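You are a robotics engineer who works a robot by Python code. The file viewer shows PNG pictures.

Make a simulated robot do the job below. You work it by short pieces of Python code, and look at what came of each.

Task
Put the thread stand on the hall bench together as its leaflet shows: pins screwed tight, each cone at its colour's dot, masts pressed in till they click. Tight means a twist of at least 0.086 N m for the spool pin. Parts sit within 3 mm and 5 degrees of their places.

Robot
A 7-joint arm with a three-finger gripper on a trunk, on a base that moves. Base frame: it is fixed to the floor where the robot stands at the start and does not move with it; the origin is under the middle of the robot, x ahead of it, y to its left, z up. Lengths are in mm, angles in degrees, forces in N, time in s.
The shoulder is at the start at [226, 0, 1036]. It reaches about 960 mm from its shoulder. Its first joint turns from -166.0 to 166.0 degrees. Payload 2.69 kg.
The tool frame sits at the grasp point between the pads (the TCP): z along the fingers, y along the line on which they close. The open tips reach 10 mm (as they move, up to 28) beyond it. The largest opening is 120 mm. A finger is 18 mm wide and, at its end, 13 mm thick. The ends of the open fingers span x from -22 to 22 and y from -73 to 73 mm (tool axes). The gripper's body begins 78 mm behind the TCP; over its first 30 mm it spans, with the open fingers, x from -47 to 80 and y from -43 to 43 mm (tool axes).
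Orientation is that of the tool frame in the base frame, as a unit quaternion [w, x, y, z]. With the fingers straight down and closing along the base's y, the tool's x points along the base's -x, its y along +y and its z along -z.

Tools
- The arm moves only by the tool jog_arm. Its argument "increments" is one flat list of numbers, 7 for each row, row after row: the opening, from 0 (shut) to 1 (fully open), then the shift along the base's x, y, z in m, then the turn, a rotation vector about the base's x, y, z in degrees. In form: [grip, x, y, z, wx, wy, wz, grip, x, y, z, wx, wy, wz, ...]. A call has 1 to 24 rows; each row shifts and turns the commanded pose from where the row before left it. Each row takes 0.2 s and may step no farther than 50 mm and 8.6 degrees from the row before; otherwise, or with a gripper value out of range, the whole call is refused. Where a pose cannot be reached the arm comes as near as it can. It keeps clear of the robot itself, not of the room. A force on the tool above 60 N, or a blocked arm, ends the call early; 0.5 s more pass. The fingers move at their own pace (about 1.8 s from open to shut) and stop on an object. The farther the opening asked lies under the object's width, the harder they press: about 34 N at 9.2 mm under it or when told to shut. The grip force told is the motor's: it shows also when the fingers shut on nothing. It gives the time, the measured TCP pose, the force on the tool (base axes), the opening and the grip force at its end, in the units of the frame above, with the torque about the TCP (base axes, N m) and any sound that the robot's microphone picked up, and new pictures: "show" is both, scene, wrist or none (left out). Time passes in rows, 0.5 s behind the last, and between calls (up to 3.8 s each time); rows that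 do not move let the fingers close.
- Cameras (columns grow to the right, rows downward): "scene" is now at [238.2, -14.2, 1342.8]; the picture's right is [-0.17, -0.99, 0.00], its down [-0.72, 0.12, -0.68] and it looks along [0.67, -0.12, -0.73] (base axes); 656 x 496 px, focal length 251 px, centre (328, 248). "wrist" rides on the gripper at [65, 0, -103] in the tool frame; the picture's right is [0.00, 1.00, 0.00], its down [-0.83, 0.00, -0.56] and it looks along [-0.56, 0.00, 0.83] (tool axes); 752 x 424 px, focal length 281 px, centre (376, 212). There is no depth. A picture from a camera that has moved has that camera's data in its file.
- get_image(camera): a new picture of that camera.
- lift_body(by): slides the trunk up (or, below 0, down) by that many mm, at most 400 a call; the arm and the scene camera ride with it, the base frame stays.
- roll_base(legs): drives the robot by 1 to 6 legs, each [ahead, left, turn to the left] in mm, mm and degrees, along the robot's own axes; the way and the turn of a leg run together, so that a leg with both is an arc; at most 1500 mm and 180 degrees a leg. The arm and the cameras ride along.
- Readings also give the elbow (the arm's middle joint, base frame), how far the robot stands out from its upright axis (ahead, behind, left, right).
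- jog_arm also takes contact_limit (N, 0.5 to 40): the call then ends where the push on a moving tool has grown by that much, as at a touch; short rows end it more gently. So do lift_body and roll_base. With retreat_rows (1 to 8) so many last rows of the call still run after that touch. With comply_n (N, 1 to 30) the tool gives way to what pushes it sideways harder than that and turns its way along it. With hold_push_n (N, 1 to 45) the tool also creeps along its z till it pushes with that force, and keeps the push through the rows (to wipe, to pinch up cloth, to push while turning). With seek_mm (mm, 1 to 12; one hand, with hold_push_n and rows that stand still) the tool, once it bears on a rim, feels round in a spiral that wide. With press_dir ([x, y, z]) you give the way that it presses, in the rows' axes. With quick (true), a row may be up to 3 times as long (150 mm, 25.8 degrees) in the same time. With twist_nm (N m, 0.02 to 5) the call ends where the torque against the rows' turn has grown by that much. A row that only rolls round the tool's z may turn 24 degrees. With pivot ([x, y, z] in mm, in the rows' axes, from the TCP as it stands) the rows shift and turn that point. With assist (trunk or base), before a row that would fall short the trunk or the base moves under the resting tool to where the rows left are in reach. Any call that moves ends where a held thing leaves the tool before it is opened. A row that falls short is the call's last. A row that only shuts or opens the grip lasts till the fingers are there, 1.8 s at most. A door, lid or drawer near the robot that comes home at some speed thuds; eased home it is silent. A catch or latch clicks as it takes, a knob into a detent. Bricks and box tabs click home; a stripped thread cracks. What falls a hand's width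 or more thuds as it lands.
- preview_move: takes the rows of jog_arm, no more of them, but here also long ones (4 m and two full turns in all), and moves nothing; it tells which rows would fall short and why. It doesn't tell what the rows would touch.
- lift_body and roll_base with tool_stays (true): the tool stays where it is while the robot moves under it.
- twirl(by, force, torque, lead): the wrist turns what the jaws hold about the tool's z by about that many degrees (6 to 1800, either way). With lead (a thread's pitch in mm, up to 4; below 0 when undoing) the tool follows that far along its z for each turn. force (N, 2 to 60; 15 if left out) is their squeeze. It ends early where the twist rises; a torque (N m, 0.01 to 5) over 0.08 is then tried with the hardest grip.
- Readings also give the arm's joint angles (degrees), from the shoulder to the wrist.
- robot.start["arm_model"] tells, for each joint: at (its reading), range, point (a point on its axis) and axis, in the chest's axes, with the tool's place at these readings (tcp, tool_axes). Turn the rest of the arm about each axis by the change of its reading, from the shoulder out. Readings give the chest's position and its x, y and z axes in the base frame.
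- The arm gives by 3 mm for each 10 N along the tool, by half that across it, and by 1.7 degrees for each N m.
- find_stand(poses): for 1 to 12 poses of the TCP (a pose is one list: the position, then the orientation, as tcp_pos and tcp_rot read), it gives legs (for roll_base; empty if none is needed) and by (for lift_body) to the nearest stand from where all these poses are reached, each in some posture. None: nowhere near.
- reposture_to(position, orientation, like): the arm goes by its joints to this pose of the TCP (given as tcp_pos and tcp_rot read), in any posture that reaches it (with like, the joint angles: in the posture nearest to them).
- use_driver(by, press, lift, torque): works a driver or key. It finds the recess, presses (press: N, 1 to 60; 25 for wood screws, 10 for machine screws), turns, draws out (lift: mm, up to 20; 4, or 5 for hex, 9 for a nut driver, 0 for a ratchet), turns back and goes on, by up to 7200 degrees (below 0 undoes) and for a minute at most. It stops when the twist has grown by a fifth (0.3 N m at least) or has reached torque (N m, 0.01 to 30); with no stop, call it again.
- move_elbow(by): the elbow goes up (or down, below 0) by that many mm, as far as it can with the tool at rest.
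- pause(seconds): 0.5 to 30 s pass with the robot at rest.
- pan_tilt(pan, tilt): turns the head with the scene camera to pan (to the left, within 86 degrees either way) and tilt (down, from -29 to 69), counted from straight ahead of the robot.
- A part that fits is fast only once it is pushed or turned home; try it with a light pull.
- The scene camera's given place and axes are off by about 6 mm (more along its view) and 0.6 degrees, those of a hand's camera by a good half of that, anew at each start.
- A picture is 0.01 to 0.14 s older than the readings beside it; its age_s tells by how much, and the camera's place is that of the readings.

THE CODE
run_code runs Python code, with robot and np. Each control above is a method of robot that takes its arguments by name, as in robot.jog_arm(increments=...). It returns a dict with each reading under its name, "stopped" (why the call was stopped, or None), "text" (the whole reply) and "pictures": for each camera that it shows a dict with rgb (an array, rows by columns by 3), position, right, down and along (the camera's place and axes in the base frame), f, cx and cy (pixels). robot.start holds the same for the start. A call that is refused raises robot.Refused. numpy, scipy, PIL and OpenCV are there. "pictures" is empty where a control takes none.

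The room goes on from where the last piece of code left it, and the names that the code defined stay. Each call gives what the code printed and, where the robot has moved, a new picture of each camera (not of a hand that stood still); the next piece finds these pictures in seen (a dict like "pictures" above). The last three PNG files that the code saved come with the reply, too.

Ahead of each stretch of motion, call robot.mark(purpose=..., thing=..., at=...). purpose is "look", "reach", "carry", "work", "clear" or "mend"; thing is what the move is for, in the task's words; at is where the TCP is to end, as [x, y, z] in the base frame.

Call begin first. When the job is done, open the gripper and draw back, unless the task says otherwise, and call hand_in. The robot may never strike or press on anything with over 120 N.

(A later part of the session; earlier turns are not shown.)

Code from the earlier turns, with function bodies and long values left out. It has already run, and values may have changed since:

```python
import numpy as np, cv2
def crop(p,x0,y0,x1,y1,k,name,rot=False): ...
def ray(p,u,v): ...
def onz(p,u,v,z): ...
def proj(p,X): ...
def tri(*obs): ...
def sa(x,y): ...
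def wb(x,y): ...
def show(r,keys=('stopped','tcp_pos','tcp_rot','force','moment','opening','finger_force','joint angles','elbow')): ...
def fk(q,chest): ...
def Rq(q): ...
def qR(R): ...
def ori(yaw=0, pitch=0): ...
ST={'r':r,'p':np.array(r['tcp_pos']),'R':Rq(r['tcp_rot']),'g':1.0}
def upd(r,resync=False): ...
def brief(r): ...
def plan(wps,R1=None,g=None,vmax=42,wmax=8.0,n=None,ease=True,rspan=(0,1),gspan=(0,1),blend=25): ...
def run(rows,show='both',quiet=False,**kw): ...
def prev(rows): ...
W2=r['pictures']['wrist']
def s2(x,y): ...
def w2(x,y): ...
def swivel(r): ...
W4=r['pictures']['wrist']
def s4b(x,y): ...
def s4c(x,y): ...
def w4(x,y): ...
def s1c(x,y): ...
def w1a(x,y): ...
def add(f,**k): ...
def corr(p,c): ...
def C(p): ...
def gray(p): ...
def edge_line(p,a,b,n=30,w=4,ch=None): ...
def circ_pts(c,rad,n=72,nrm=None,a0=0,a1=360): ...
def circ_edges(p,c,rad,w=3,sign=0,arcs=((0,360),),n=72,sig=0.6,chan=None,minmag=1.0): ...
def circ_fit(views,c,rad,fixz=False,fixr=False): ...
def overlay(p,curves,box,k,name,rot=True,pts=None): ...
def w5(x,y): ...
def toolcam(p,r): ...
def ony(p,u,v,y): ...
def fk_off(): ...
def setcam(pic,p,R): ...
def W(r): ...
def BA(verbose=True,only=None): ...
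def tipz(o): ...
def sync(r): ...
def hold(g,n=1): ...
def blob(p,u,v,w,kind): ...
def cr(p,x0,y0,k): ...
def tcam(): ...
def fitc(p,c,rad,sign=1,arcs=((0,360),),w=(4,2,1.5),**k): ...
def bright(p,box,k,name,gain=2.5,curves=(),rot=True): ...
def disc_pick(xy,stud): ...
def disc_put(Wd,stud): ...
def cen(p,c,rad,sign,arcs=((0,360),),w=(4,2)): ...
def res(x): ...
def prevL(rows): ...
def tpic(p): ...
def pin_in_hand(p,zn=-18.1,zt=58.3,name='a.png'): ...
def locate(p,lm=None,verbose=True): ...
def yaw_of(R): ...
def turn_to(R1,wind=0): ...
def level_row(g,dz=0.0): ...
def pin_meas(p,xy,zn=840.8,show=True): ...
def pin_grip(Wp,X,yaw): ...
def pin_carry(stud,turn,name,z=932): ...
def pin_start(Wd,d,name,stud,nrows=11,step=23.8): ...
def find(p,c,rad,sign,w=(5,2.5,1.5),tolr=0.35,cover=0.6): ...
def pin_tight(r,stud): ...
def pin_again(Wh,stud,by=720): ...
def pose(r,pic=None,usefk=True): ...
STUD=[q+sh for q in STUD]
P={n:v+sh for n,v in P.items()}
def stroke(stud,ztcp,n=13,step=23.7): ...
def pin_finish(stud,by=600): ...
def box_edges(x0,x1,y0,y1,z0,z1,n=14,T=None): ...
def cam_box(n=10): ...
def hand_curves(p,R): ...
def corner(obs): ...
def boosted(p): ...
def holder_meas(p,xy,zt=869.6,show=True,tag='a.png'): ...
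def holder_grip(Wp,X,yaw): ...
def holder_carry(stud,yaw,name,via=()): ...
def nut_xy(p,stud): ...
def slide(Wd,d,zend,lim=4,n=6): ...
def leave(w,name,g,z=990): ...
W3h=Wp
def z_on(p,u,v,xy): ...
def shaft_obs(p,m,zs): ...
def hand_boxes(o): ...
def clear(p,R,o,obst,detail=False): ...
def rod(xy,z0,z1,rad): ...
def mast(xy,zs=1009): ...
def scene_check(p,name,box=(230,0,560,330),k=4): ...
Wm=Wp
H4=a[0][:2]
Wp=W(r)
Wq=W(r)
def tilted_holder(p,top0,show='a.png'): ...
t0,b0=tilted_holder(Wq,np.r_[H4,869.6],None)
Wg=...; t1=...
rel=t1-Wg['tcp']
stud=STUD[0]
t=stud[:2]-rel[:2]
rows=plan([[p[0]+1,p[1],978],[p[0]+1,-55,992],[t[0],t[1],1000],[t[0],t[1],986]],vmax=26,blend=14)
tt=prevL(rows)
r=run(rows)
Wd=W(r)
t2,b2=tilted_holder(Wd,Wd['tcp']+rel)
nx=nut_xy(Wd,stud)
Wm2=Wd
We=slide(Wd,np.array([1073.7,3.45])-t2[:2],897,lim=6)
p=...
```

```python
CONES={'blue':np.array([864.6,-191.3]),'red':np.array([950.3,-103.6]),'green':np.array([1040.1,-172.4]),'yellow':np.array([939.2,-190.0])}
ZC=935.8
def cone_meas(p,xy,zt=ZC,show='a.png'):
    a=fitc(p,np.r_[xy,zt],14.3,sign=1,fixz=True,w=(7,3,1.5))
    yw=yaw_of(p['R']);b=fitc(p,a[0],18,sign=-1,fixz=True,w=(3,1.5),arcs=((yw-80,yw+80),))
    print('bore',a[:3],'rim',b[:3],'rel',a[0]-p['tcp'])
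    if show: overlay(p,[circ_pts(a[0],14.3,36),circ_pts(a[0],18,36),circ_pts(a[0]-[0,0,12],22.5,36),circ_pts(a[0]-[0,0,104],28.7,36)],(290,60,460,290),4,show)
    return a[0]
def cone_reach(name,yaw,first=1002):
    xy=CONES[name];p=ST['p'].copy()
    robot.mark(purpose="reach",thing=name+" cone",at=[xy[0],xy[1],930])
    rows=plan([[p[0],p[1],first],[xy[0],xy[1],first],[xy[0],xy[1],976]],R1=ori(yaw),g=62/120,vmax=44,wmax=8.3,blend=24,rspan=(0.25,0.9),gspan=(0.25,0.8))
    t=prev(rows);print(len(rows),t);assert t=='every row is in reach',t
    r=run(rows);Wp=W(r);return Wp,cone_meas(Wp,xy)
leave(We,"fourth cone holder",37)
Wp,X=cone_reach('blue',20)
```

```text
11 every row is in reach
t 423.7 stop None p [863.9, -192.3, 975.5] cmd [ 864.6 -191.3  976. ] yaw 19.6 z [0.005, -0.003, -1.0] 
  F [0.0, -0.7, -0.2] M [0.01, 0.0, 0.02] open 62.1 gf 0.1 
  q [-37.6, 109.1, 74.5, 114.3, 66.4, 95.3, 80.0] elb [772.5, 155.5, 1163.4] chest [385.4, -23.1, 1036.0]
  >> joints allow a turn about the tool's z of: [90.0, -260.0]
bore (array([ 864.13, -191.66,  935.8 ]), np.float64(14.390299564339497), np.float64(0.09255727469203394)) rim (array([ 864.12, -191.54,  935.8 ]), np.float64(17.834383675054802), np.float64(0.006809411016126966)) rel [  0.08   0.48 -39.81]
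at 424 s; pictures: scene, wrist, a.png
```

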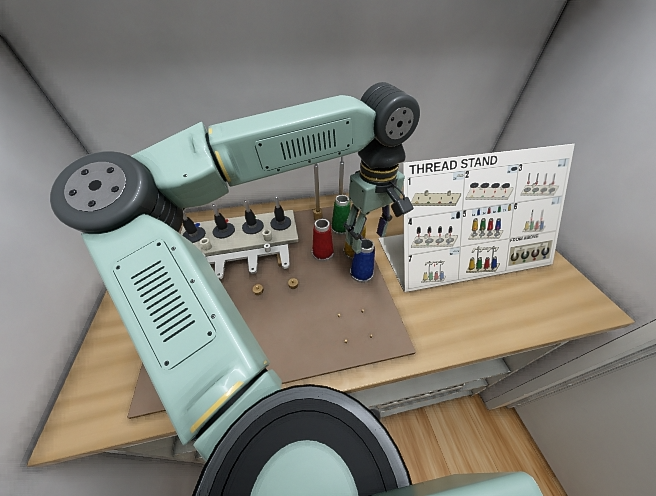

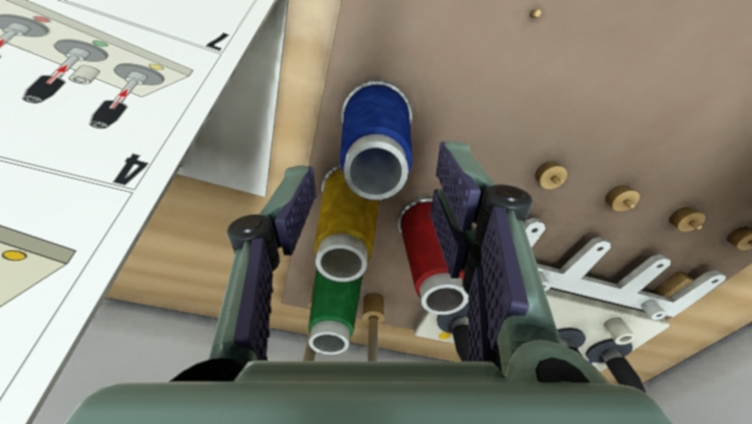

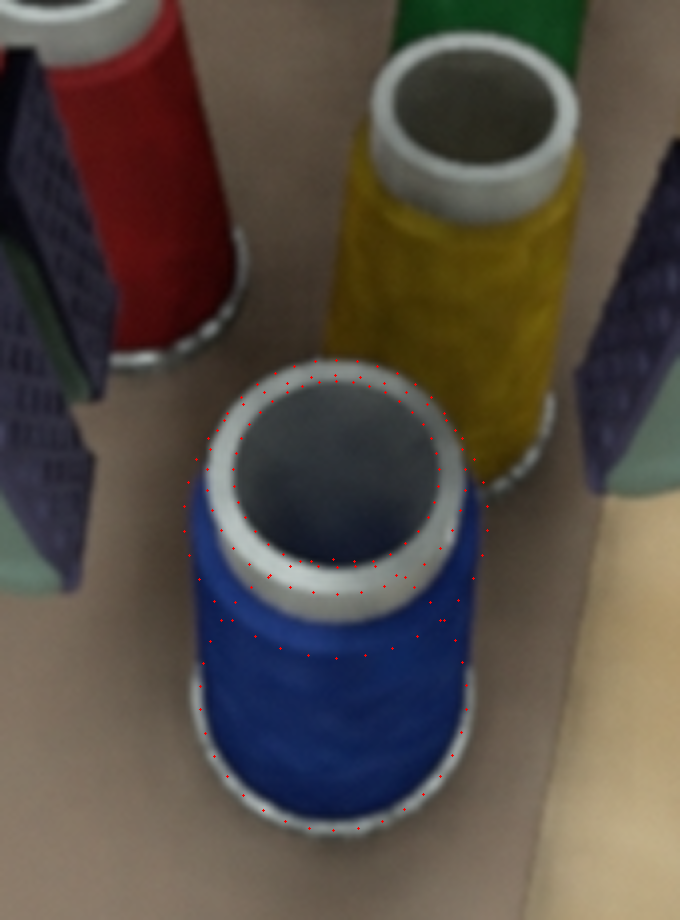

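```python
def cone_take(Wp,X,yaw,name,stud,via=(),zc=1058,**kw):
    ST['p']=Wp['tcp'].copy();ST['R']=Wp['R'];ty=ori(yaw).as_matrix()[:,1]
    r=run(plan([X-0.2*ty+[0,0,-5.8]],R1=ori(yaw),n=4,g=58/120),show='wrist',quiet=True,**kw);Wq=W(r)
    X2=cone_meas(Wq,X[:2],show=None);assert not r['stopped'] and np.abs(X2-Wq['tcp'])[:2].max()<2.5
    rel=X2-Wq['tcp'];ST['p']=Wq['tcp'].copy()
    r=run([[39/120,0,0,0,0,0,0]],show=None,quiet=True);print('grip',r['opening'],r['finger_force']);assert 41<r['opening']<50
    p=ST['p'].copy()
    robot.mark(purpose="carry",thing=name+" cone",at=[stud[0],stud[1],950])
    rows=plan([[p[0],p[1],zc],*via,[stud[0],stud[1]-0.8,zc],[stud[0],stud[1]-0.8,1048]],vmax=34,blend=16)
    tt=prevL(rows);print(len(rows),tt);assert tt=='every row is in reach'
    r=run(rows);Wd=W(r);locate(Wd);print(Wd['tcp'])
    Xc=cone_meas(Wd,Wd['tcp'][:2],zt=Wd['tcp'][2]+rel[2])
    yw=yaw_of(Wd['R']);b=fitc(Wd,Xc-[0,0,104],29.4,sign=-1,fixz=True,fixr=True,w=(4,2),arcs=((yw+130,yw+230),));print('foot',b[:3],'stud',stud)
    return Wd,Xc,b[0]
b=fitc(Wp,X-[0,0,104],29.4,sign=-1,fixz=True,fixr=True,w=(4,2),arcs=((150,250),));print('standing foot',b[0]-X)
Wd,Xc,Xf=cone_take(Wp,X,20,'blue',STUD[3])
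```

```text
standing foot [  -0.11   -0.13 -104.  ]
bore (array([ 864.36, -191.41,  935.8 ]), np.float64(14.53418534193459), np.float64(0.10169809329314217)) rim (array([ 864.38, -191.45,  935.8 ]), np.float64(17.755787791735134), np.float64(0.08069875022466644)) rel [-0.89  0.56  5.84]
grip 45.7 22.5
20 every row is in reach
t 430.5 stop None p [1064.9, 249.1, 1047.4] cmd [1064.56  248.5  1048.  ] yaw 20.1 z [0.0, 0.0, -1.0] 
  F [0.5, 0.6, -0.9] M [-0.02, -0.01, 0.0] open 45.7 gf 22.4 
  q [-50.3, 108.1, 78.9, 47.6, 83.7, 110.2, 159.8] elb [728.9, 216.2, 1156.3] chest [385.5, -23.2, 1036.0]
  >> joints allow a turn about the tool's z of: [10.0, -330.0]
landmarks [('dotY', [0.9, -0.2], 9.18), ('dotG', [0.9, -0.5], 8.99), ('dotR', [1.0, -0.7], 8.77), ('sock1o', [1.1, -0.2], 12.02)] corr [-1.04  0.35  0.09 -0.    0.01  0.05] res 0.8
[1064.18  250.31 1047.01]
bore (array([1063.67,  250.14, 1052.85]), np.float64(14.52488916603435), np.float64(0.006653291477047676)) rim (array([1063.74,  250.14, 1052.85]), np.float64(17.720405619802545), np.float64(0.1339464161322772)) rel [-0.5  -0.17  5.84]
foot (array([1062.54,  250.13,  948.85]), 29.4, np.float64(0.08016324469959915)) stud [1064.56  249.3   843.7 ]
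at 430 s; pictures: scene, wrist, a.png
```

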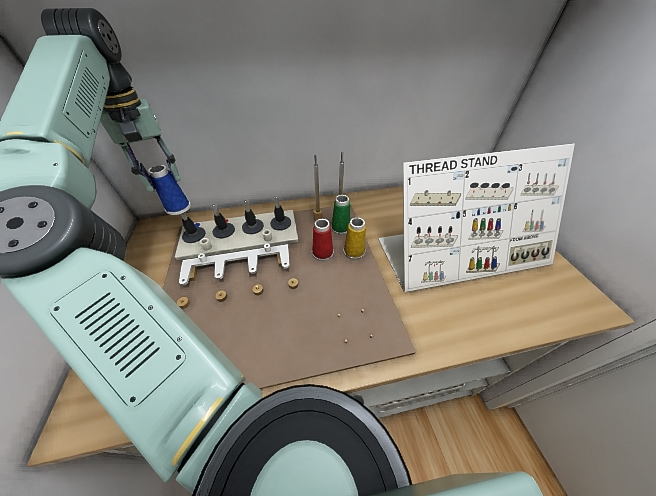

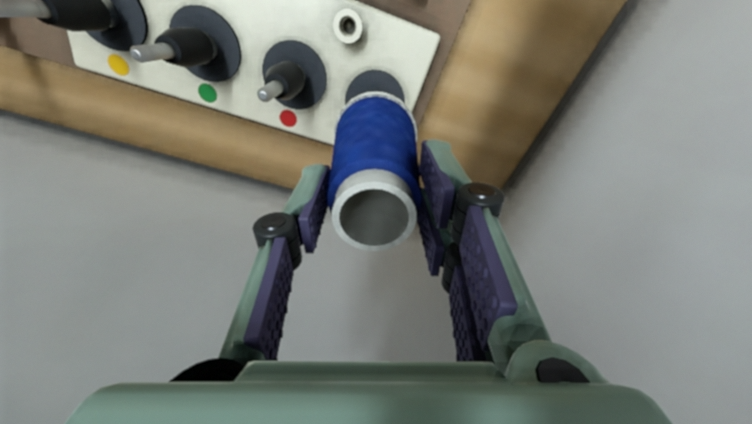

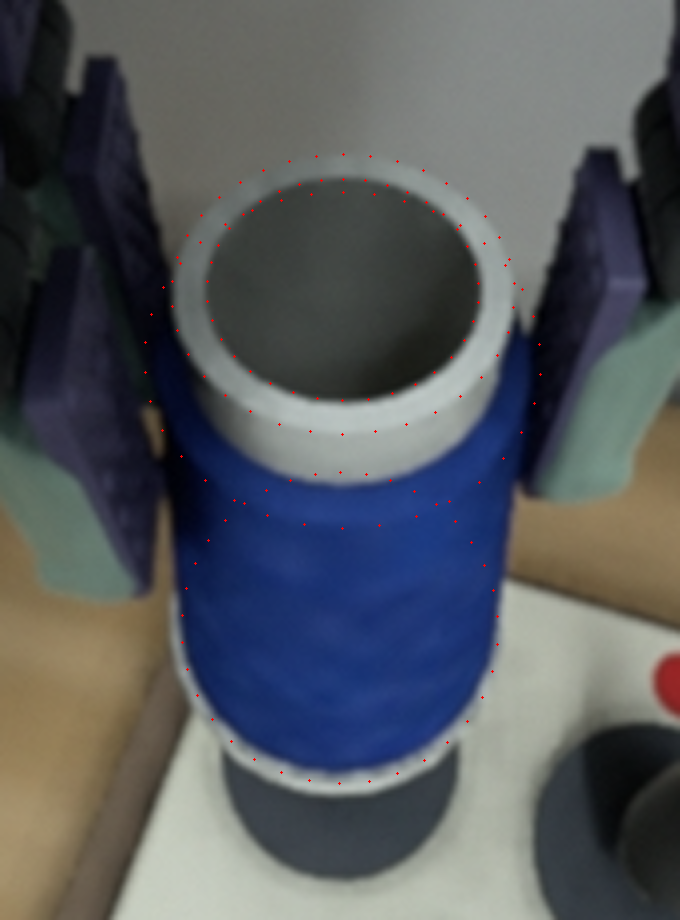

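```python
def cone_put(Wd,Xc,Xf,stud):
    c=0.7*Xf[:2]+0.3*Xc[:2];d=stud[:2]-[0.2,0.2]-c;print('shift',d);assert np.abs(d).max()<4
    ST['p']=Wd['tcp'].copy();g=ST['g']
    z=Wd['tcp'][2]
    # the bore is wide round the bare pin: go fast there, then with a contact limit over the holder
    r=run([[g,d[0]/1000,d[1]/1000,-0.004,0,0,0],[g,0,0,-0.016,0,0,0],[g,0,0,-(z-20-1014)/1000,0,0,0]],show=None,quiet=True)
    r=run([[g,0,0,-(1014-947)/5000,0,0,0]]*5,contact_limit=5);w=W(r);locate(w);print(w['tcp']);return w
We=cone_put(Wd,Xc,Xf,STUD[3])
print(cone_meas(We,We['tcp'][:2],zt=We['tcp'][2]+5.8,show=None))
```

```text
shift [ 1.48 -1.04]
t 435.0 stop stopped in row 5: the force on the tool changed by as much as was asked; the commanded pose now lies on the row's line, as far along as the tool got p [1065.6, 249.7, 951.7] cmd [1065.6  249.7  951.7] yaw 20.1 z [0.002, 0.0, -1.0] 
  F [0.3, 0.0, -0.4] M [-0.07, -0.01, 0.02] open 45.7 gf 22.6 
  q [-55.5, 100.1, 81.2, 59.8, 85.6, 102.6, 154.4] elb [709.8, 246.2, 1107.1] chest [385.4, -23.2, 1036.0]
  >> joints allow a turn about the tool's z of: [10.0, -330.0]
  >> stopped in row 5: the force on the tool changed by as much as was asked; the commanded pose now lies on the row's line, as far along as the tool got
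landmarks [('dotG', [0.6, 0.2], 9.12), ('dotR', [0.6, 0.0], 8.92), ('sock1', [0.7, 0.1], 7.09)] corr [-0.74 -0.03  0.16 -0.01  0.    0.01] res 0.3
[1065.26  249.7   950.81]
bore (array([1064.86,  249.56,  956.61]), np.float64(14.510152716548575), np.float64(0.09757393124861886)) rim (array([1065.02,  249.59,  956.61]), np.float64(17.768240954029377), np.float64(0.11263819920481369)) rel [-0.4  -0.14  5.8 ]
[1064.86  249.56  956.61]
at 435 s; pictures: scene, wrist
```

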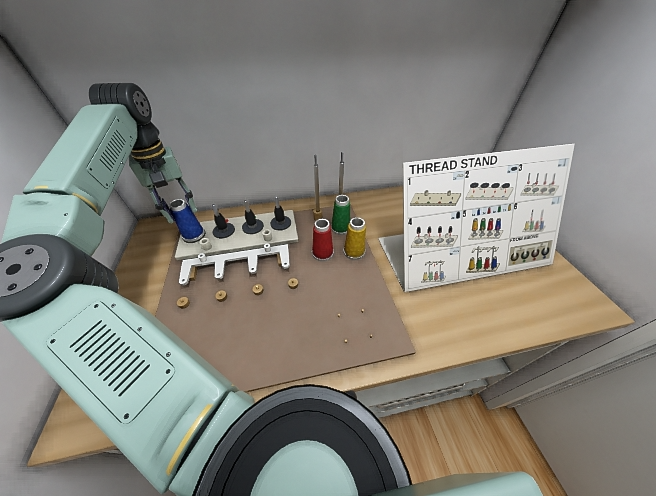

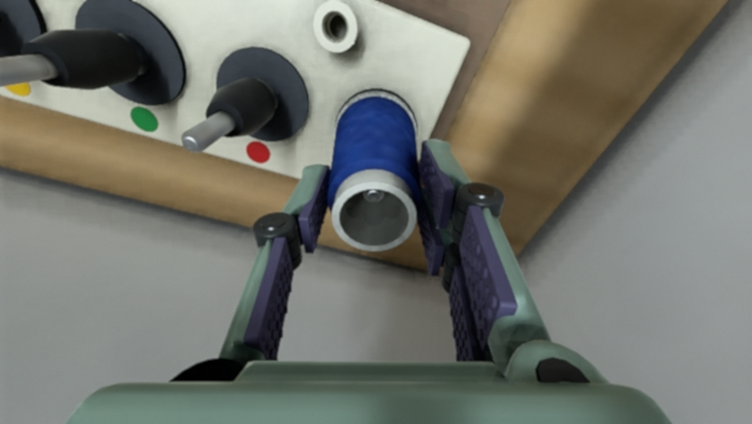

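```python
leave(We,"blue cone",58,1005)
Wp,X=cone_reach('red',20,first=1008)
assert np.abs(X[:2]-CONES['red']).max()<3
Wd,Xc,Xf=cone_take(Wp,X,20,'red',STUD[2])
```

```text
12 every row is in reach
t 438.8 stop None p [950.7, -103.6, 977.3] cmd [ 950.3 -103.6  976. ] yaw 19.9 z [-0.003, 0.004, -1.0] 
  F [-0.5, -0.2, 0.1] M [0.02, 0.01, 0.02] open 61.9 gf 0.0 
  q [-44.7, 109.4, 79.1, 102.5, 68.6, 96.1, 99.2] elb [744.0, 186.1, 1160.0] chest [385.4, -23.1, 1035.6]
  >> joints allow a turn about the tool's z of: [70.0, -270.0]
bore (array([ 949.95, -103.51,  935.8 ]), np.float64(14.450088835790766), np.float64(0.005338791168251082)) rim (array([ 949.76, -103.43,  935.8 ]), np.float64(18.09524432645948), np.float64(0.05007313681642161)) rel [ -0.86   1.37 -40.4 ]
bore (array([ 949.51, -103.23,  935.8 ]), np.float64(14.469256572650833), np.float64(0.021149789932268827)) rim (array([ 949.42, -103.22,  935.8 ]), np.float64(17.82147391088161), np.float64(0.1266441323790796)) rel [-0.94 -0.25  6.63]
grip 46.1 20.3
15 every row is in reach
t 444.7 stop None p [1067.8, 165.4, 1047.2] cmd [1067.69  166.6  1048.  ] yaw 19.8 z [0.002, -0.002, -1.0] 
  F [1.0, 0.3, -0.6] M [0.02, 0.0, 0.02] open 46.1 gf 19.8 
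  q [-49.7, 109.5, 79.6, 59.3, 77.8, 108.3, 146.9] elb [730.0, 209.0, 1161.9] chest [385.6, -23.2, 1036.2]
  >> joints allow a turn about the tool's z of: [20.0, -320.0]
landmarks [('dotY', [0.6, -0.5], 9.11), ('dotG', [0.5, -0.7], 8.94), ('sock1o', [0.5, -0.7], 12.07)] corr [-0.49  0.61  0.11  0.    0.01 -0.04] res 0.2
[1067.27  166.4  1048.14]
bore (array([1066.04,  166.32, 1054.77]), np.float64(14.49189481142968), np.float64(0.10251266614315266)) rim (array([1066.2 ,  166.35, 1054.77]), np.float64(17.670667060415678), np.float64(0.11920251092532622)) rel [-1.23 -0.08  6.63]
foot (array([1065.55,  166.06,  950.77]), 29.4, np.float64(0.07108397134518724)) stud [1067.69  167.4   843.7 ]
at 445 s; pictures: scene, wrist, a.png
```

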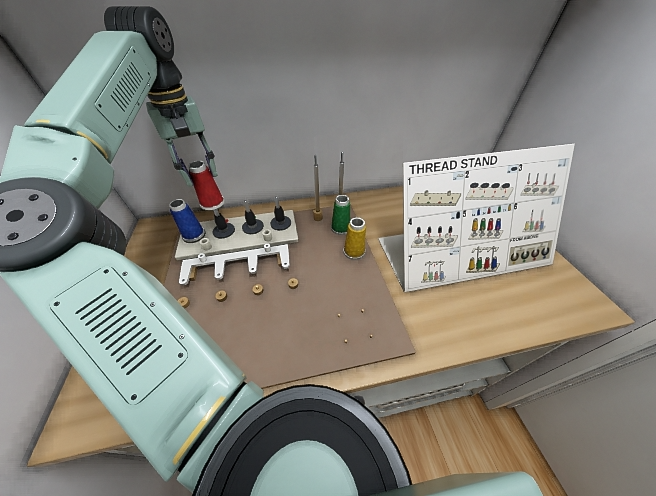

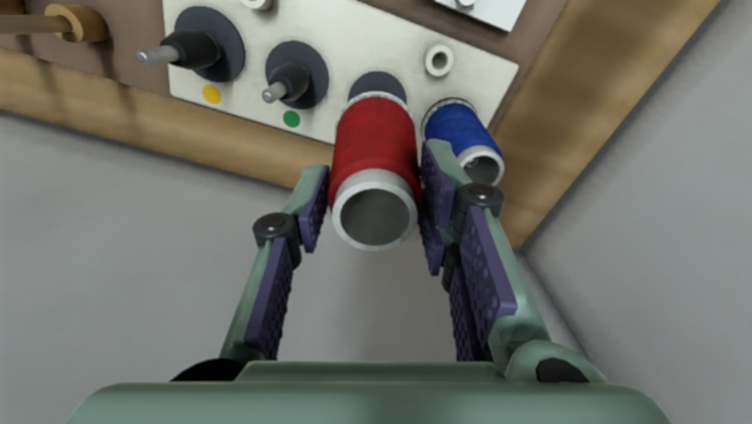

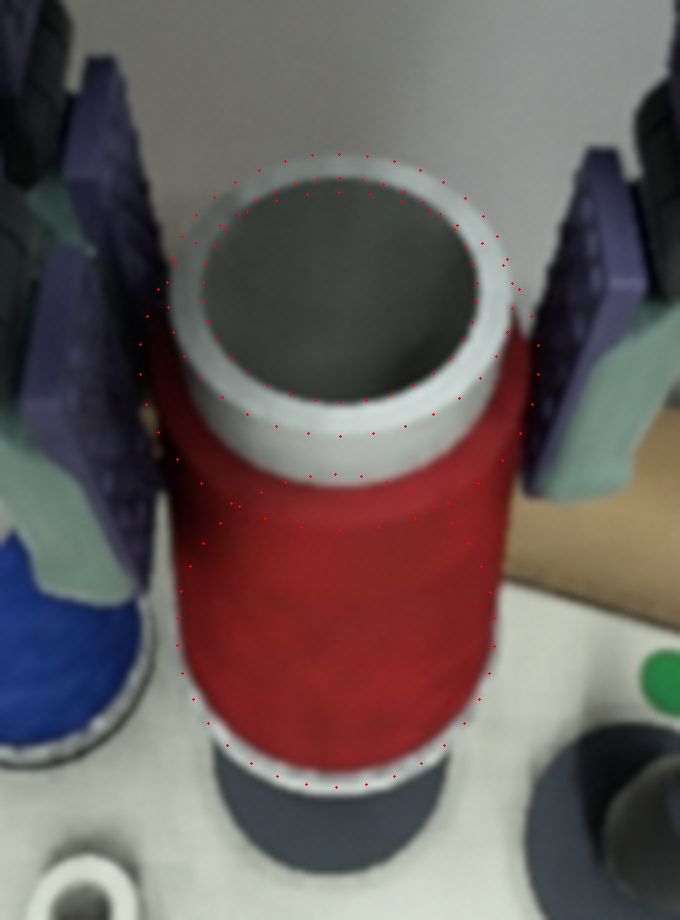

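```python
We=cone_put(Wd,Xc,Xf,STUD[2])
print(cone_meas(We,We['tcp'][:2],zt=We['tcp'][2]+6.3,show=None))
OB2={'m1':mast(np.array([1096.6,-111.7])),'m2':mast(np.array([1099.3,-181.8]))}
for yw in(15,25,35): print(yw,{k:round(float(v),1) for k,v in clear(np.r_[CONES['green'],930],ori(yw),62,OB2,True).items()})
```

```text
shift [1.79 1.06]
t 449.1 stop stopped in row 5: the force on the tool changed by as much as was asked; the commanded pose now lies on the row's line, as far along as the tool got p [1069.7, 166.6, 950.7] cmd [1069.7  166.6  950.7] yaw 19.8 z [0.002, -0.002, -1.0] 
  F [0.0, -0.4, -0.9] M [0.02, 0.02, 0.01] open 46.1 gf 19.8 
  q [-53.5, 101.8, 83.0, 69.2, 81.2, 100.5, 143.1] elb [722.2, 240.0, 1114.6] chest [385.4, -23.2, 1036.1]
  >> joints allow a turn about the tool's z of: [30.0, -320.0]
  >> stopped in row 5: the force on the tool changed by as much as was asked; the commanded pose now lies on the row's line, as far along as the tool got
landmarks [('dotY', [0.0, 0.1], 9.23), ('dotG', [0.2, -0.4], 9.05), ('sock1o', [0.6, -0.7], 12.0)] corr [-0.57  0.5   0.63 -0.02 -0.    0.02] res 0.5
[1068.87  167.23  950.97]
bore (array([1067.98,  167.28,  957.27]), np.float64(14.510952728171052), np.float64(0.0948704728142051)) rim (array([1068.3 ,  167.26,  957.27]), np.float64(17.66966386801116), np.float64(0.10603450027935944)) rel [-0.89  0.06  6.3 ]
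[1067.98  167.28  957.27]
15 {'m2-dark': 4.6, 'm2-body': 22.8, 'm2-collar2': 26.6, 'm2-collar': 28.1, 'm1-dark': 29.0}
25 {'m2-dark': 13.5, 'm2-body': 17.8, 'm1-dark': 24.7, 'm2-collar': 26.8, 'm2-collar2': 29.3}
35 {'m2-body': 11.2, 'm2-dark': 21.7, 'm1-dark': 25.1, 'm2-k1': 26.1, 'm2-p1': 27.1}
at 449 s; pictures: scene, wrist
```

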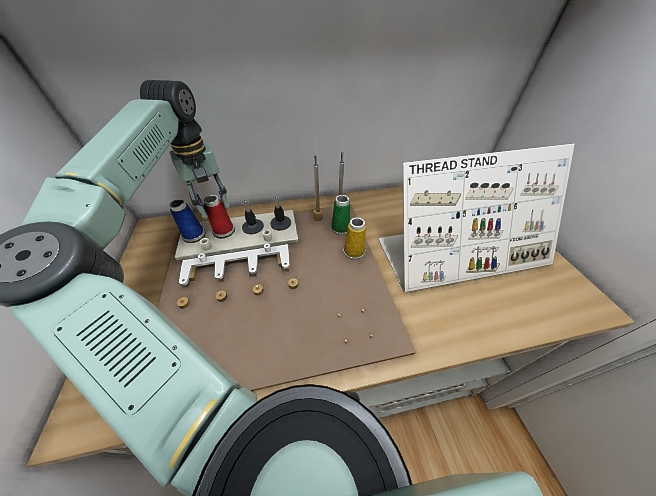

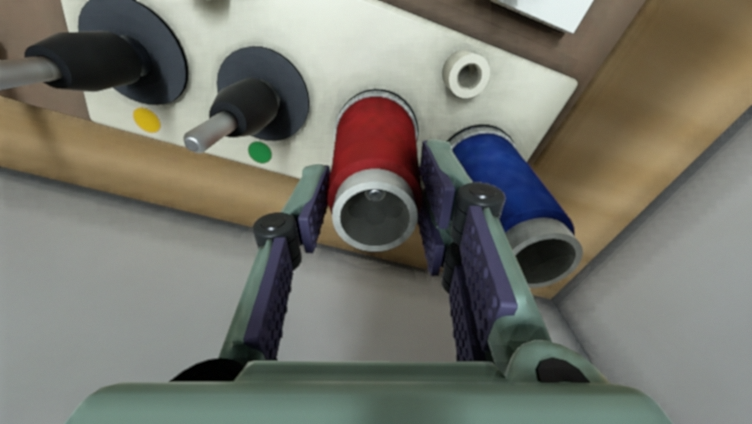

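```python
def cone_reach(name,yaw,first=1008,via=()):
    xy=CONES[name];p=ST['p'].copy()
    robot.mark(purpose="reach",thing=name+" cone",at=[xy[0],xy[1],930])
    rows=plan([[p[0],p[1],first],*via,[xy[0],xy[1],first],[xy[0],xy[1],976]],R1=ori(yaw),g=62/120,vmax=40,wmax=8.3,blend=24,rspan=(0.25,0.8),gspan=(0.25,0.8))
    t=prev(rows);print(len(rows),t);assert t=='every row is in reach',t
    r=run(rows);Wp=W(r);return Wp,cone_meas(Wp,xy)
leave(We,"red cone",58,1005)
Wp,X=cone_reach('green',28,via=[[1028,-95,1008]])
Wm3=Wp
assert np.abs(X[:2]-CONES['green']).max()<3
Wd,Xc,Xf=cone_take(Wp,X,28,'green',STUD[1],via=[[1030,-90,1058]])
```

```text
13 every row is in reach
t 452.7 stop None p [1041.5, -172.8, 975.1] cmd [1040.1 -172.4  976. ] yaw 27.9 z [0.0, 0.0, -1.0] 
  F [-0.3, -0.6, 0.7] M [0.03, -0.01, 0.01] open 62.1 gf 0.0 
  q [-26.2, 107.0, 84.1, 78.6, 74.2, 99.0, 97.6] elb [809.0, 94.7, 1147.8] chest [385.5, -23.2, 1036.2]
  >> joints allow a turn about the tool's z of: [70.0, -270.0]
bore (array([1039.69, -173.18,  935.8 ]), np.float64(14.341418273294181), np.float64(0.00909086660137542)) rim (array([1039.68, -173.08,  935.8 ]), np.float64(17.92288169889156), np.float64(0.05339035623526432)) rel [ -1.08  -0.92 -38.84]
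bore (array([1039.88, -173.42,  935.8 ]), np.float64(14.51062491053413), np.float64(0.10603319823726726)) rim (array([1039.85, -173.43,  935.8 ]), np.float64(17.863060485031127), np.float64(0.11260414086675817)) rel [0.13 0.12 4.89]
grip 45.6 19.8
14 every row is in reach
t 458.2 stop None p [1070.7, 84.7, 1047.3] cmd [1070.82   84.7  1048.  ] yaw 27.9 z [0.0, 0.0, -1.0] 
  F [-0.3, -0.6, -0.7] M [-0.03, -0.02, 0.0] open 45.6 gf 19.6 
  q [-45.2, 109.6, 78.5, 64.9, 76.4, 108.1, 128.2] elb [746.1, 192.0, 1161.9] chest [385.6, -23.1, 1036.2]
  >> joints allow a turn about the tool's z of: [40.0, -300.0]
landmarks [('dotY', [0.6, -0.4], 9.06), ('sock2o', [0.6, -0.2], 12.05), ('sock1o', [0.6, -0.6], 12.1)] corr [-0.56  0.28  0.18  0.02  0.01  0.02] res 0.4
[1070.29   84.86 1048.27]
bore (array([1070.08,   85.01, 1053.16]), np.float64(14.455186609192674), np.float64(0.014986230928576209)) rim (array([1069.87,   85.01, 1053.16]), np.float64(17.853565127873807), np.float64(0.08175549950874549)) rel [-0.2   0.15  4.89]
foot (array([1068.99,   84.49,  949.16]), 29.4, np.float64(0.04563955568217693)) stud [1070.82   85.5   843.7 ]
at 458 s; pictures: scene, wrist, a.png
```

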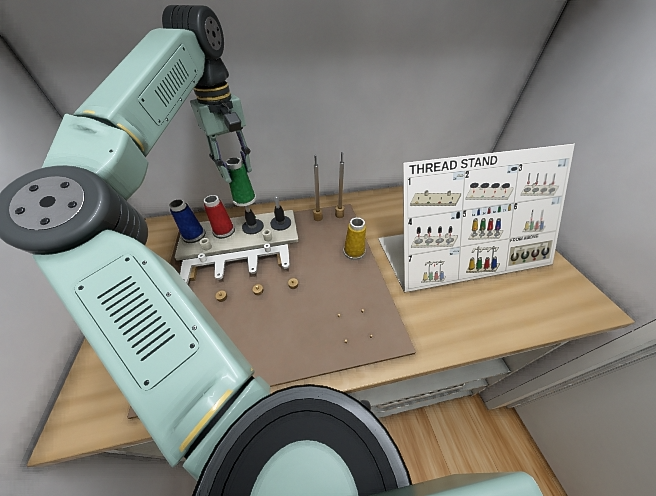

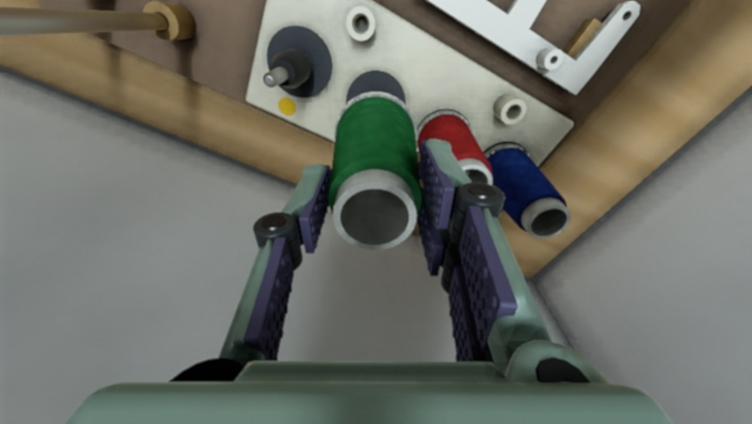

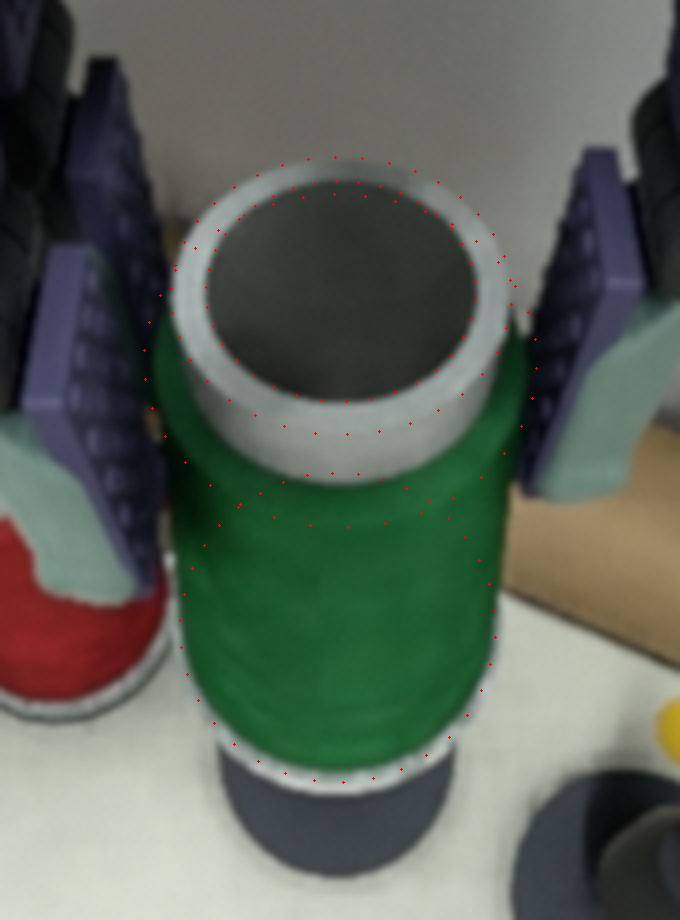

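```python
We=cone_put(Wd,Xc,0.4*Xf+0.6*Xc,STUD[1])
assert abs(We['tcp'][2]+4.9-956.8)<2
leave(We,"green cone",58,1005)
Wp,X=cone_reach('yellow',15)
assert np.abs(X[:2]-CONES['yellow']).max()<3
Wd,Xc,Xf=cone_take(Wp,X,15,'yellow',STUD[0])
```

```text
shift [0.84 0.44]
t 462.5 stop stopped in row 5: the force on the tool changed by as much as was asked; the commanded pose now lies on the row's line, as far along as the tool got p [1071.8, 84.1, 952.3] cmd [1071.8   84.1  952.3] yaw 27.9 z [0.002, 0.0, -1.0] 
  F [0.8, -1.1, 0.9] M [0.02, -0.04, -0.02] open 45.6 gf 20.1 
  q [-48.8, 102.1, 82.3, 74.8, 80.3, 100.3, 124.5] elb [740.5, 216.6, 1115.2] chest [385.4, -23.2, 1036.1]
  >> joints allow a turn about the tool's z of: [40.0, -300.0]
  >> stopped in row 5: the force on the tool changed by as much as was asked; the commanded pose now lies on the row's line, as far along as the tool got
landmarks [('dotY', [0.9, -0.8], 9.17), ('sock1o', [0.9, -0.6], 12.05)] corr [-0.84  0.7  -0.07  0.01  0.01  0.02] res 0.1
[1070.6    85.34  952.12]
12 every row is in reach
t 465.9 stop None p [939.9, -189.7, 976.3] cmd [ 939.2 -190.   976. ] yaw 14.9 z [0.0, -0.002, -1.0] 
  F [-0.2, -0.2, 0.7] M [0.0, -0.02, -0.01] open 61.7 gf 0.1 
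  q [-33.0, 107.1, 78.1, 100.4, 70.9, 98.1, 94.6] elb [790.5, 133.1, 1149.3] chest [385.5, -23.1, 1036.2]
  >> joints allow a turn about the tool's z of: [80.0, -270.0]
bore (array([ 939.37, -189.69,  935.8 ]), np.float64(14.402893362444106), np.float64(0.018589062703017058)) rim (array([ 939.15, -189.58,  935.8 ]), np.float64(17.975531242345994), np.float64(0.07379511696895007)) rel [ -0.5   -0.22 -39.9 ]
bore (array([ 939.46, -190.04,  935.8 ]), np.float64(14.501475147976512), np.float64(0.1018822446468361)) rim (array([ 939.36, -190.04,  935.8 ]), np.float64(17.778782443134283), np.float64(0.09576279325655489)) rel [-0.58  0.8   5.64]
grip 45.6 20.5
13 every row is in reach
t 470.8 stop None p [1073.5, 3.0, 1046.6] cmd [1073.95    2.8  1048.  ] yaw 14.9 z [0.0, -0.002, -1.0] 
  F [-0.4, 0.1, -1.1] M [0.0, 0.0, -0.01] open 45.6 gf 19.7 
  q [-38.3, 108.6, 76.8, 67.3, 77.2, 108.9, 131.9] elb [770.1, 160.0, 1159.6] chest [385.5, -23.1, 1036.2]
  >> joints allow a turn about the tool's z of: [40.0, -310.0]
landmarks [('sock2o', [0.4, -0.9], 12.08), ('sock1o', [0.6, -1.7], 11.84)] corr [-0.4   0.85  0.46  0.04  0.01  0.04] res 0.7
[1072.77    3.73 1047.57]
bore (array([1072.54,    3.51, 1053.21]), np.float64(14.482276253802503), np.float64(0.004857354936180705)) rim (array([1072.36,    3.48, 1053.21]), np.float64(17.815079339633453), np.float64(0.12629612570989535)) rel [-0.22 -0.22  5.64]
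foot (array([1070.89,    3.91,  949.21]), 29.4, np.float64(0.08686360739103746)) stud [1073.95    3.6   843.7 ]
at 471 s; pictures: scene, wrist, a.png
```

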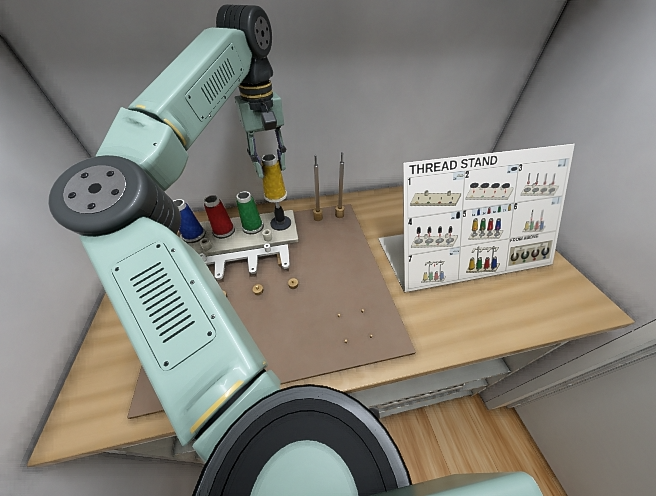

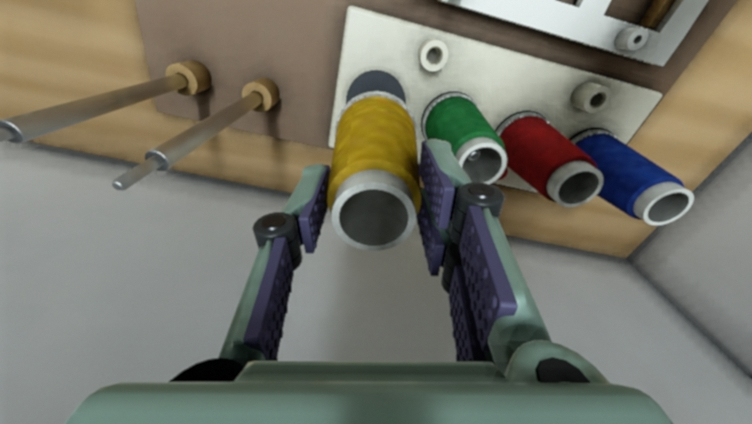

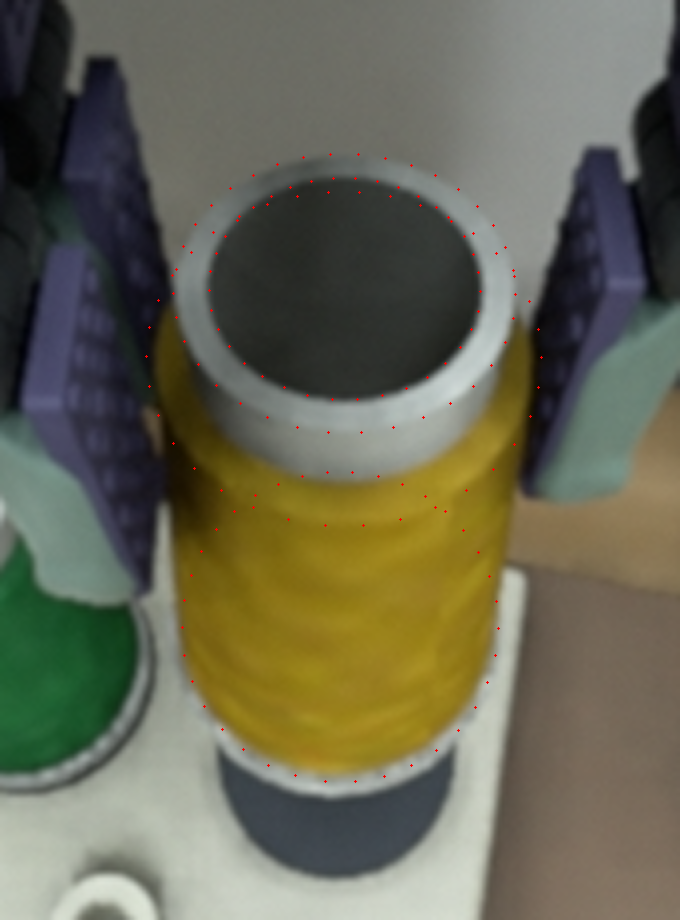

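```python
import inspect
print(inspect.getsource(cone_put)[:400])
robot.mark(purpose="carry",thing="yellow cone",at=[1074,3.6,951])
We=cone_put(Wd,Xc,0.4*Xf+0.6*Xc,STUD[0])
```

```text
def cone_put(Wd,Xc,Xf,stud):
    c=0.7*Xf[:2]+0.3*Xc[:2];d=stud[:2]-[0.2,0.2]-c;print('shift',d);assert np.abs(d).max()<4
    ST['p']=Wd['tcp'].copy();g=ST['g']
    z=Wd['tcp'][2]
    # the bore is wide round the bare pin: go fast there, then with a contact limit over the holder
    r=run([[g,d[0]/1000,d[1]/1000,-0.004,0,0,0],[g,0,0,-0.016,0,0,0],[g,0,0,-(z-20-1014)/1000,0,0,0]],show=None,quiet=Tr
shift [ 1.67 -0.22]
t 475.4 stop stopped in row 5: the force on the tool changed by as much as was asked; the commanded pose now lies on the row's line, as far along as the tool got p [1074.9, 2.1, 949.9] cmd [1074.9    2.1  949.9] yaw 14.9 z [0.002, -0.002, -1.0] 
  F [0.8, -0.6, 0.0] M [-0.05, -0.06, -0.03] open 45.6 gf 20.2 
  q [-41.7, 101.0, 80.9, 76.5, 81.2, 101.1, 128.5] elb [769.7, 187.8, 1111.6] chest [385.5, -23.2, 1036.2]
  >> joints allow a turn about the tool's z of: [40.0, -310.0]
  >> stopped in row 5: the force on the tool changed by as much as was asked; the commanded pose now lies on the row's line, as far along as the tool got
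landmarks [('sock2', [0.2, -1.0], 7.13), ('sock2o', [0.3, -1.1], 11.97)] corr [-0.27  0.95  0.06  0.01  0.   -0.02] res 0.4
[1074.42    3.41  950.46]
at 475 s; pictures: scene, wrist
```

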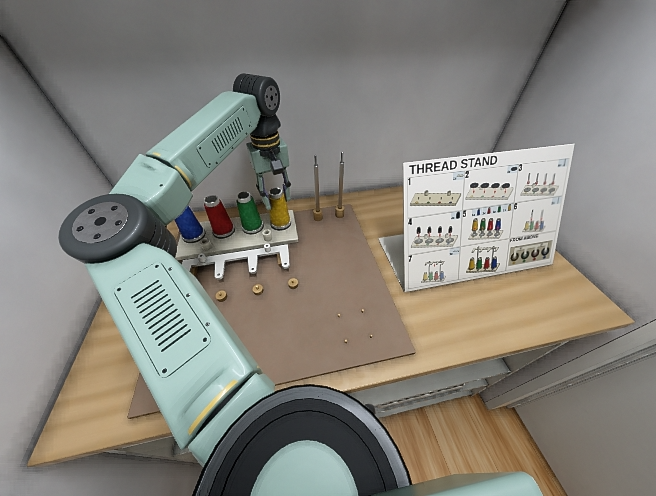

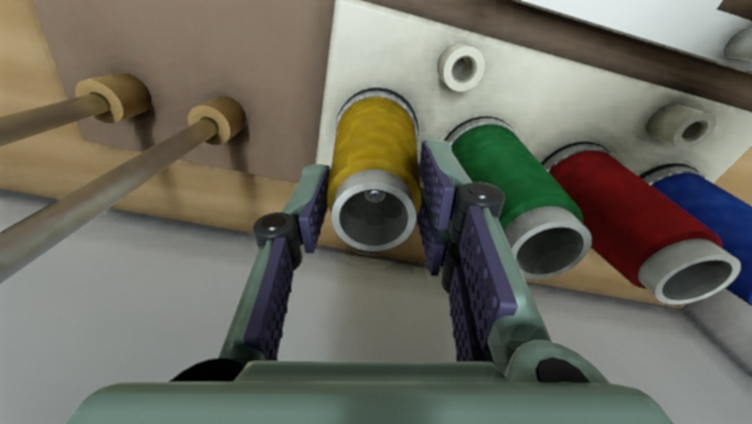

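```python
c=cone_meas(We,STUD[0][:2],show=None)
print(OB2.keys())
m1=np.array([1096.6,-111.7]);m2=np.array([1099.3,-181.8])
print(shaft_obs(We,m1,range(865,1000,15)))
print(shaft_obs(We,m2,range(865,1000,15)))
for nm in ['Wm','Wm2','Wm3','Wd']:
    p=globals()[nm];print(nm,p['tcp'],yaw_of(p['R']))
    print(shaft_obs(p,m1,range(865,1005,25)))
    print(shaft_obs(p,m2,range(865,1005,25)))
from PIL import Image
Image.fromarray(Wm['rgb']).save('a.png');Image.fromarray(Wm3['rgb']).save('b.png')
```

```text
bore (array([1074.5 ,    3.45,  935.8 ]), np.float64(17.26042445806159), np.float64(0.4437513298697988)) rim (array([1085.46,    5.54,  935.8 ]), np.float64(18.00795966430542), np.float64(2.2933603646155615e-09)) rel [  0.09   0.04 -14.66]
dict_keys(['m1', 'm2'])
[(865, np.float64(0.4), np.float64(12.2), [0.74, 0.68]), (880, np.float64(0.2), np.float64(11.6), [0.74, 0.68]), (895, np.float64(0.25), np.float64(11.7), [0.74, 0.68]), (910, np.float64(-0.05), np.float64(11.9), [0.74, 0.68]), (925, np.float64(0.25), np.float64(11.7), [0.74, 0.68]), (940, np.float64(0.25), np.float64(11.7), [0.74, 0.68]), (955, np.float64(0.2), np.float64(11.6), [0.74, 0.68]), (970, np.float64(0.2), np.float64(12.0), [0.74, 0.68])]
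[(865, np.float64(1.75), np.float64(15.3), [0.88, 0.48]), (880, np.float64(-0.05), np.float64(11.5), [0.88, 0.48]), (895, np.float64(0.1), np.float64(11.6), [0.88, 0.48])]
Wm [1135.83 -154.38  968.86] -4.8594522479036115
[(865, np.float64(0.4), np.float64(12.8), [-0.87, 0.49]), (890, np.float64(0.05), np.float64(12.1), [-0.87, 0.49]), (915, np.float64(-0.9), np.float64(13.0), [-0.87, 0.49]), (940, np.float64(-0.75), np.float64(10.1), [-0.87, 0.49]), (965, np.float64(0.35), np.float64(11.9), [-0.87, 0.49]), (990, np.float64(0.2), np.float64(12.4), [-0.87, 0.49])]
[(865, np.float64(-0.35), np.float64(12.9), [0.82, 0.58]), (890, np.float64(-0.05), np.float64(12.1), [0.82, 0.58]), (915, np.float64(-0.0), np.float64(11.8), [0.82, 0.58]), (940, np.float64(-0.2), np.float64(11.8), [0.82, 0.58]), (965, np.float64(0.15), np.float64(11.1), [0.82, 0.58]), (990, np.float64(-0.3), np.float64(12.0), [0.82, 0.58])]
Wm2 [1076.89    3.67  986.63] -4.805880509590228
[(865, np.float64(0.4), np.float64(12.2), [0.84, 0.55]), (890, np.float64(0.15), np.float64(11.3), [0.84, 0.55]), (915, np.float64(1.75), np.float64(15.7), [0.84, 0.55]), (940, np.float64(0.05), np.float64(11.7), [0.84, 0.55]), (965, np.float64(-0.05), np.float64(11.5), [0.84, 0.55]), (990, np.float64(-0.0), np.float64(11.6), [0.84, 0.55])]
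[(865, np.float64(2.6), np.float64(16.6), [0.92, 0.4]), (890, np.float64(-0.0), np.float64(11.4), [0.92, 0.4]), (915, np.float64(-0.0), np.float64(11.4), [0.92, 0.4]), (940, np.float64(-0.0), np.float64(11.6), [0.92, 0.4]), (965, np.float64(-0.3), np.float64(11.2), [0.92, 0.4])]
Wm3 [1040.78 -172.26  974.64] 27.94152029745841
[(865, np.float64(-0.0), np.float64(11.4), [-0.62, 0.79]), (890, np.float64(-0.15), np.float64(10.3), [-0.62, 0.79]), (915, np.float64(-1.05), np.float64(8.9), [-0.62, 0.79]), (940, np.float64(0.5), np.float64(12.0), [-0.62, 0.79]), (965, np.float64(0.6), np.float64(12.2), [-0.62, 0.79]), (990, np.float64(0.35), np.float64(11.7), [-0.62, 0.79])]
[(865, np.float64(-0.65), np.float64(9.9), [-0.18, 0.98]), (890, np.float64(-0.6), np.float64(10.6), [-0.18, 0.98]), (915, np.float64(-1.6), np.float64(8.4), [-0.18, 0.98]), (940, np.float64(0.25), np.float64(12.3), [-0.18, 0.98]), (965, np.float64(0.5), np.float64(12.6), [-0.18, 0.98]), (990, np.float64(0.5), np.float64(11.2), [-0.18, 0.98])]
Wd [1072.77    3.73 1047.57] 14.996637481403184
[(865, np.float64(0.4), np.float64(12.4), [0.73, 0.68]), (890, np.float64(0.2), np.float64(11.4), [0.73, 0.68]), (915, np.float64(0.15), np.float64(11.5), [0.73, 0.68]), (940, np.float64(-0.4), np.float64(12.6), [0.73, 0.68]), (965, np.float64(0.5), np.float64(12.6), [0.73, 0.68]), (990, np.float64(-0.9), np.float64(9.6), [0.73, 0.68])]
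[(865, np.float64(0.2), np.float64(12.2), [0.87, 0.49]), (890, np.float64(0.1), np.float64(11.2), [0.87, 0.49]), (915, np.float64(-0.05), np.float64(11.5), [0.87, 0.49]), (940, np.float64(-0.05), np.float64(11.5), [0.87, 0.49]), (965, np.float64(-0.15), np.float64(11.5), [0.87, 0.49]), (990, np.float64(-0.3), np.float64(11.4), [0.87, 0.49])]
at 475 s; pictures: a.png, b.png
```

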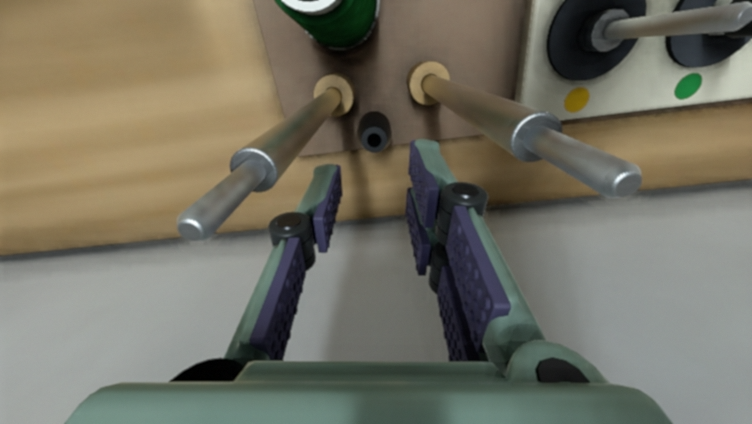

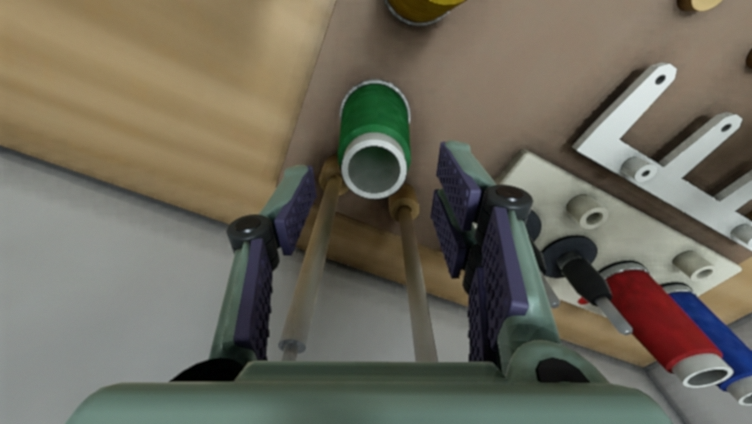

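```python
a=fitc(We,np.r_[STUD[0][:2],956.8],14.3,sign=1,fixz=True,w=(5,3,1.5));print(a[:3])
b=fitc(We,a[0],18,sign=-1,fixz=True,w=(3,1.5),arcs=((-65,95),));print(b[:3])
OBM=dict(OB2)
for i in range(4):
    p1,r1=rod(STUD[i][:2],848,944,27);p2,r2=rod(STUD[i][:2],940,941,18)
    OBM['cone%d'%i]=(np.vstack([p1[:-10],p2]),np.r_[r1[:-10],r2])
ST['p'],ST['R']=We['tcp'].copy(),We['R'];g0=ST['g'];ST['g']=58/120
u=np.array([np.cos(np.radians(15)),np.sin(np.radians(15))])
pre=np.r_[m1-42*u,988]
rows=plan([[1074.4,3.4,1004],[1048,-50,1000],pre],ori(15),g=36/120,gspan=(0.35,0.8),blend=22)
ST['g']=g0
p=We['tcp'].copy()
for w in rows:
    p=p+w[1:4]*1000;print(p.round(1),round(w[0]*120),{k:round(v,1) for k,v in list(clear(p,ori(15),w[0]*120,OBM,True).items())[:3]})
print(prev(rows))
```

```text
(array([1073.69,    3.08,  956.8 ]), np.float64(14.371778566790288), np.float64(0.012987012164505733))
(array([1073.89,    3.12,  956.8 ]), np.float64(17.62084497632008), np.float64(0.08473934024334062))
[1074.4    3.4  964.1] 58 {'cone0-f2': np.float64(3.0), 'cone0-f1': np.float64(3.5), 'cone1-f2': np.float64(10.2)}
[1073.8    2.2  991.2] 58 {'cone0-f2': np.float64(16.0), 'cone0-f1': np.float64(18.1), 'cone1-f2': np.float64(24.1)}
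[1061.   -23.7 1002. ] 54 {'cone0-f2': np.float64(12.8), 'm1-k1': np.float64(40.0), 'cone0-f1': np.float64(41.7)}
[1050.3  -55.7  998.8] 45 {'cone0-f2': np.float64(16.5), 'm1-k1': np.float64(23.7), 'm1-p1': np.float64(27.8)}
[1052.3  -89.2  993.5] 36 {'m1-k1': np.float64(19.9), 'm1-p1': np.float64(21.2), 'm1-f1': np.float64(21.9)}
[1054.9 -112.6  989.7] 36 {'m1-k1': np.float64(24.8), 'm1-p1': np.float64(26.1), 'm1-f1': np.float64(26.5)}
[1056.  -122.6  988. ] 36 {'m1-k2': np.float64(20.2), 'm1-f2': np.float64(20.9), 'm1-p2': np.float64(22.3)}
every row is in reach
at 475 s; pictures: scene, wrist
```

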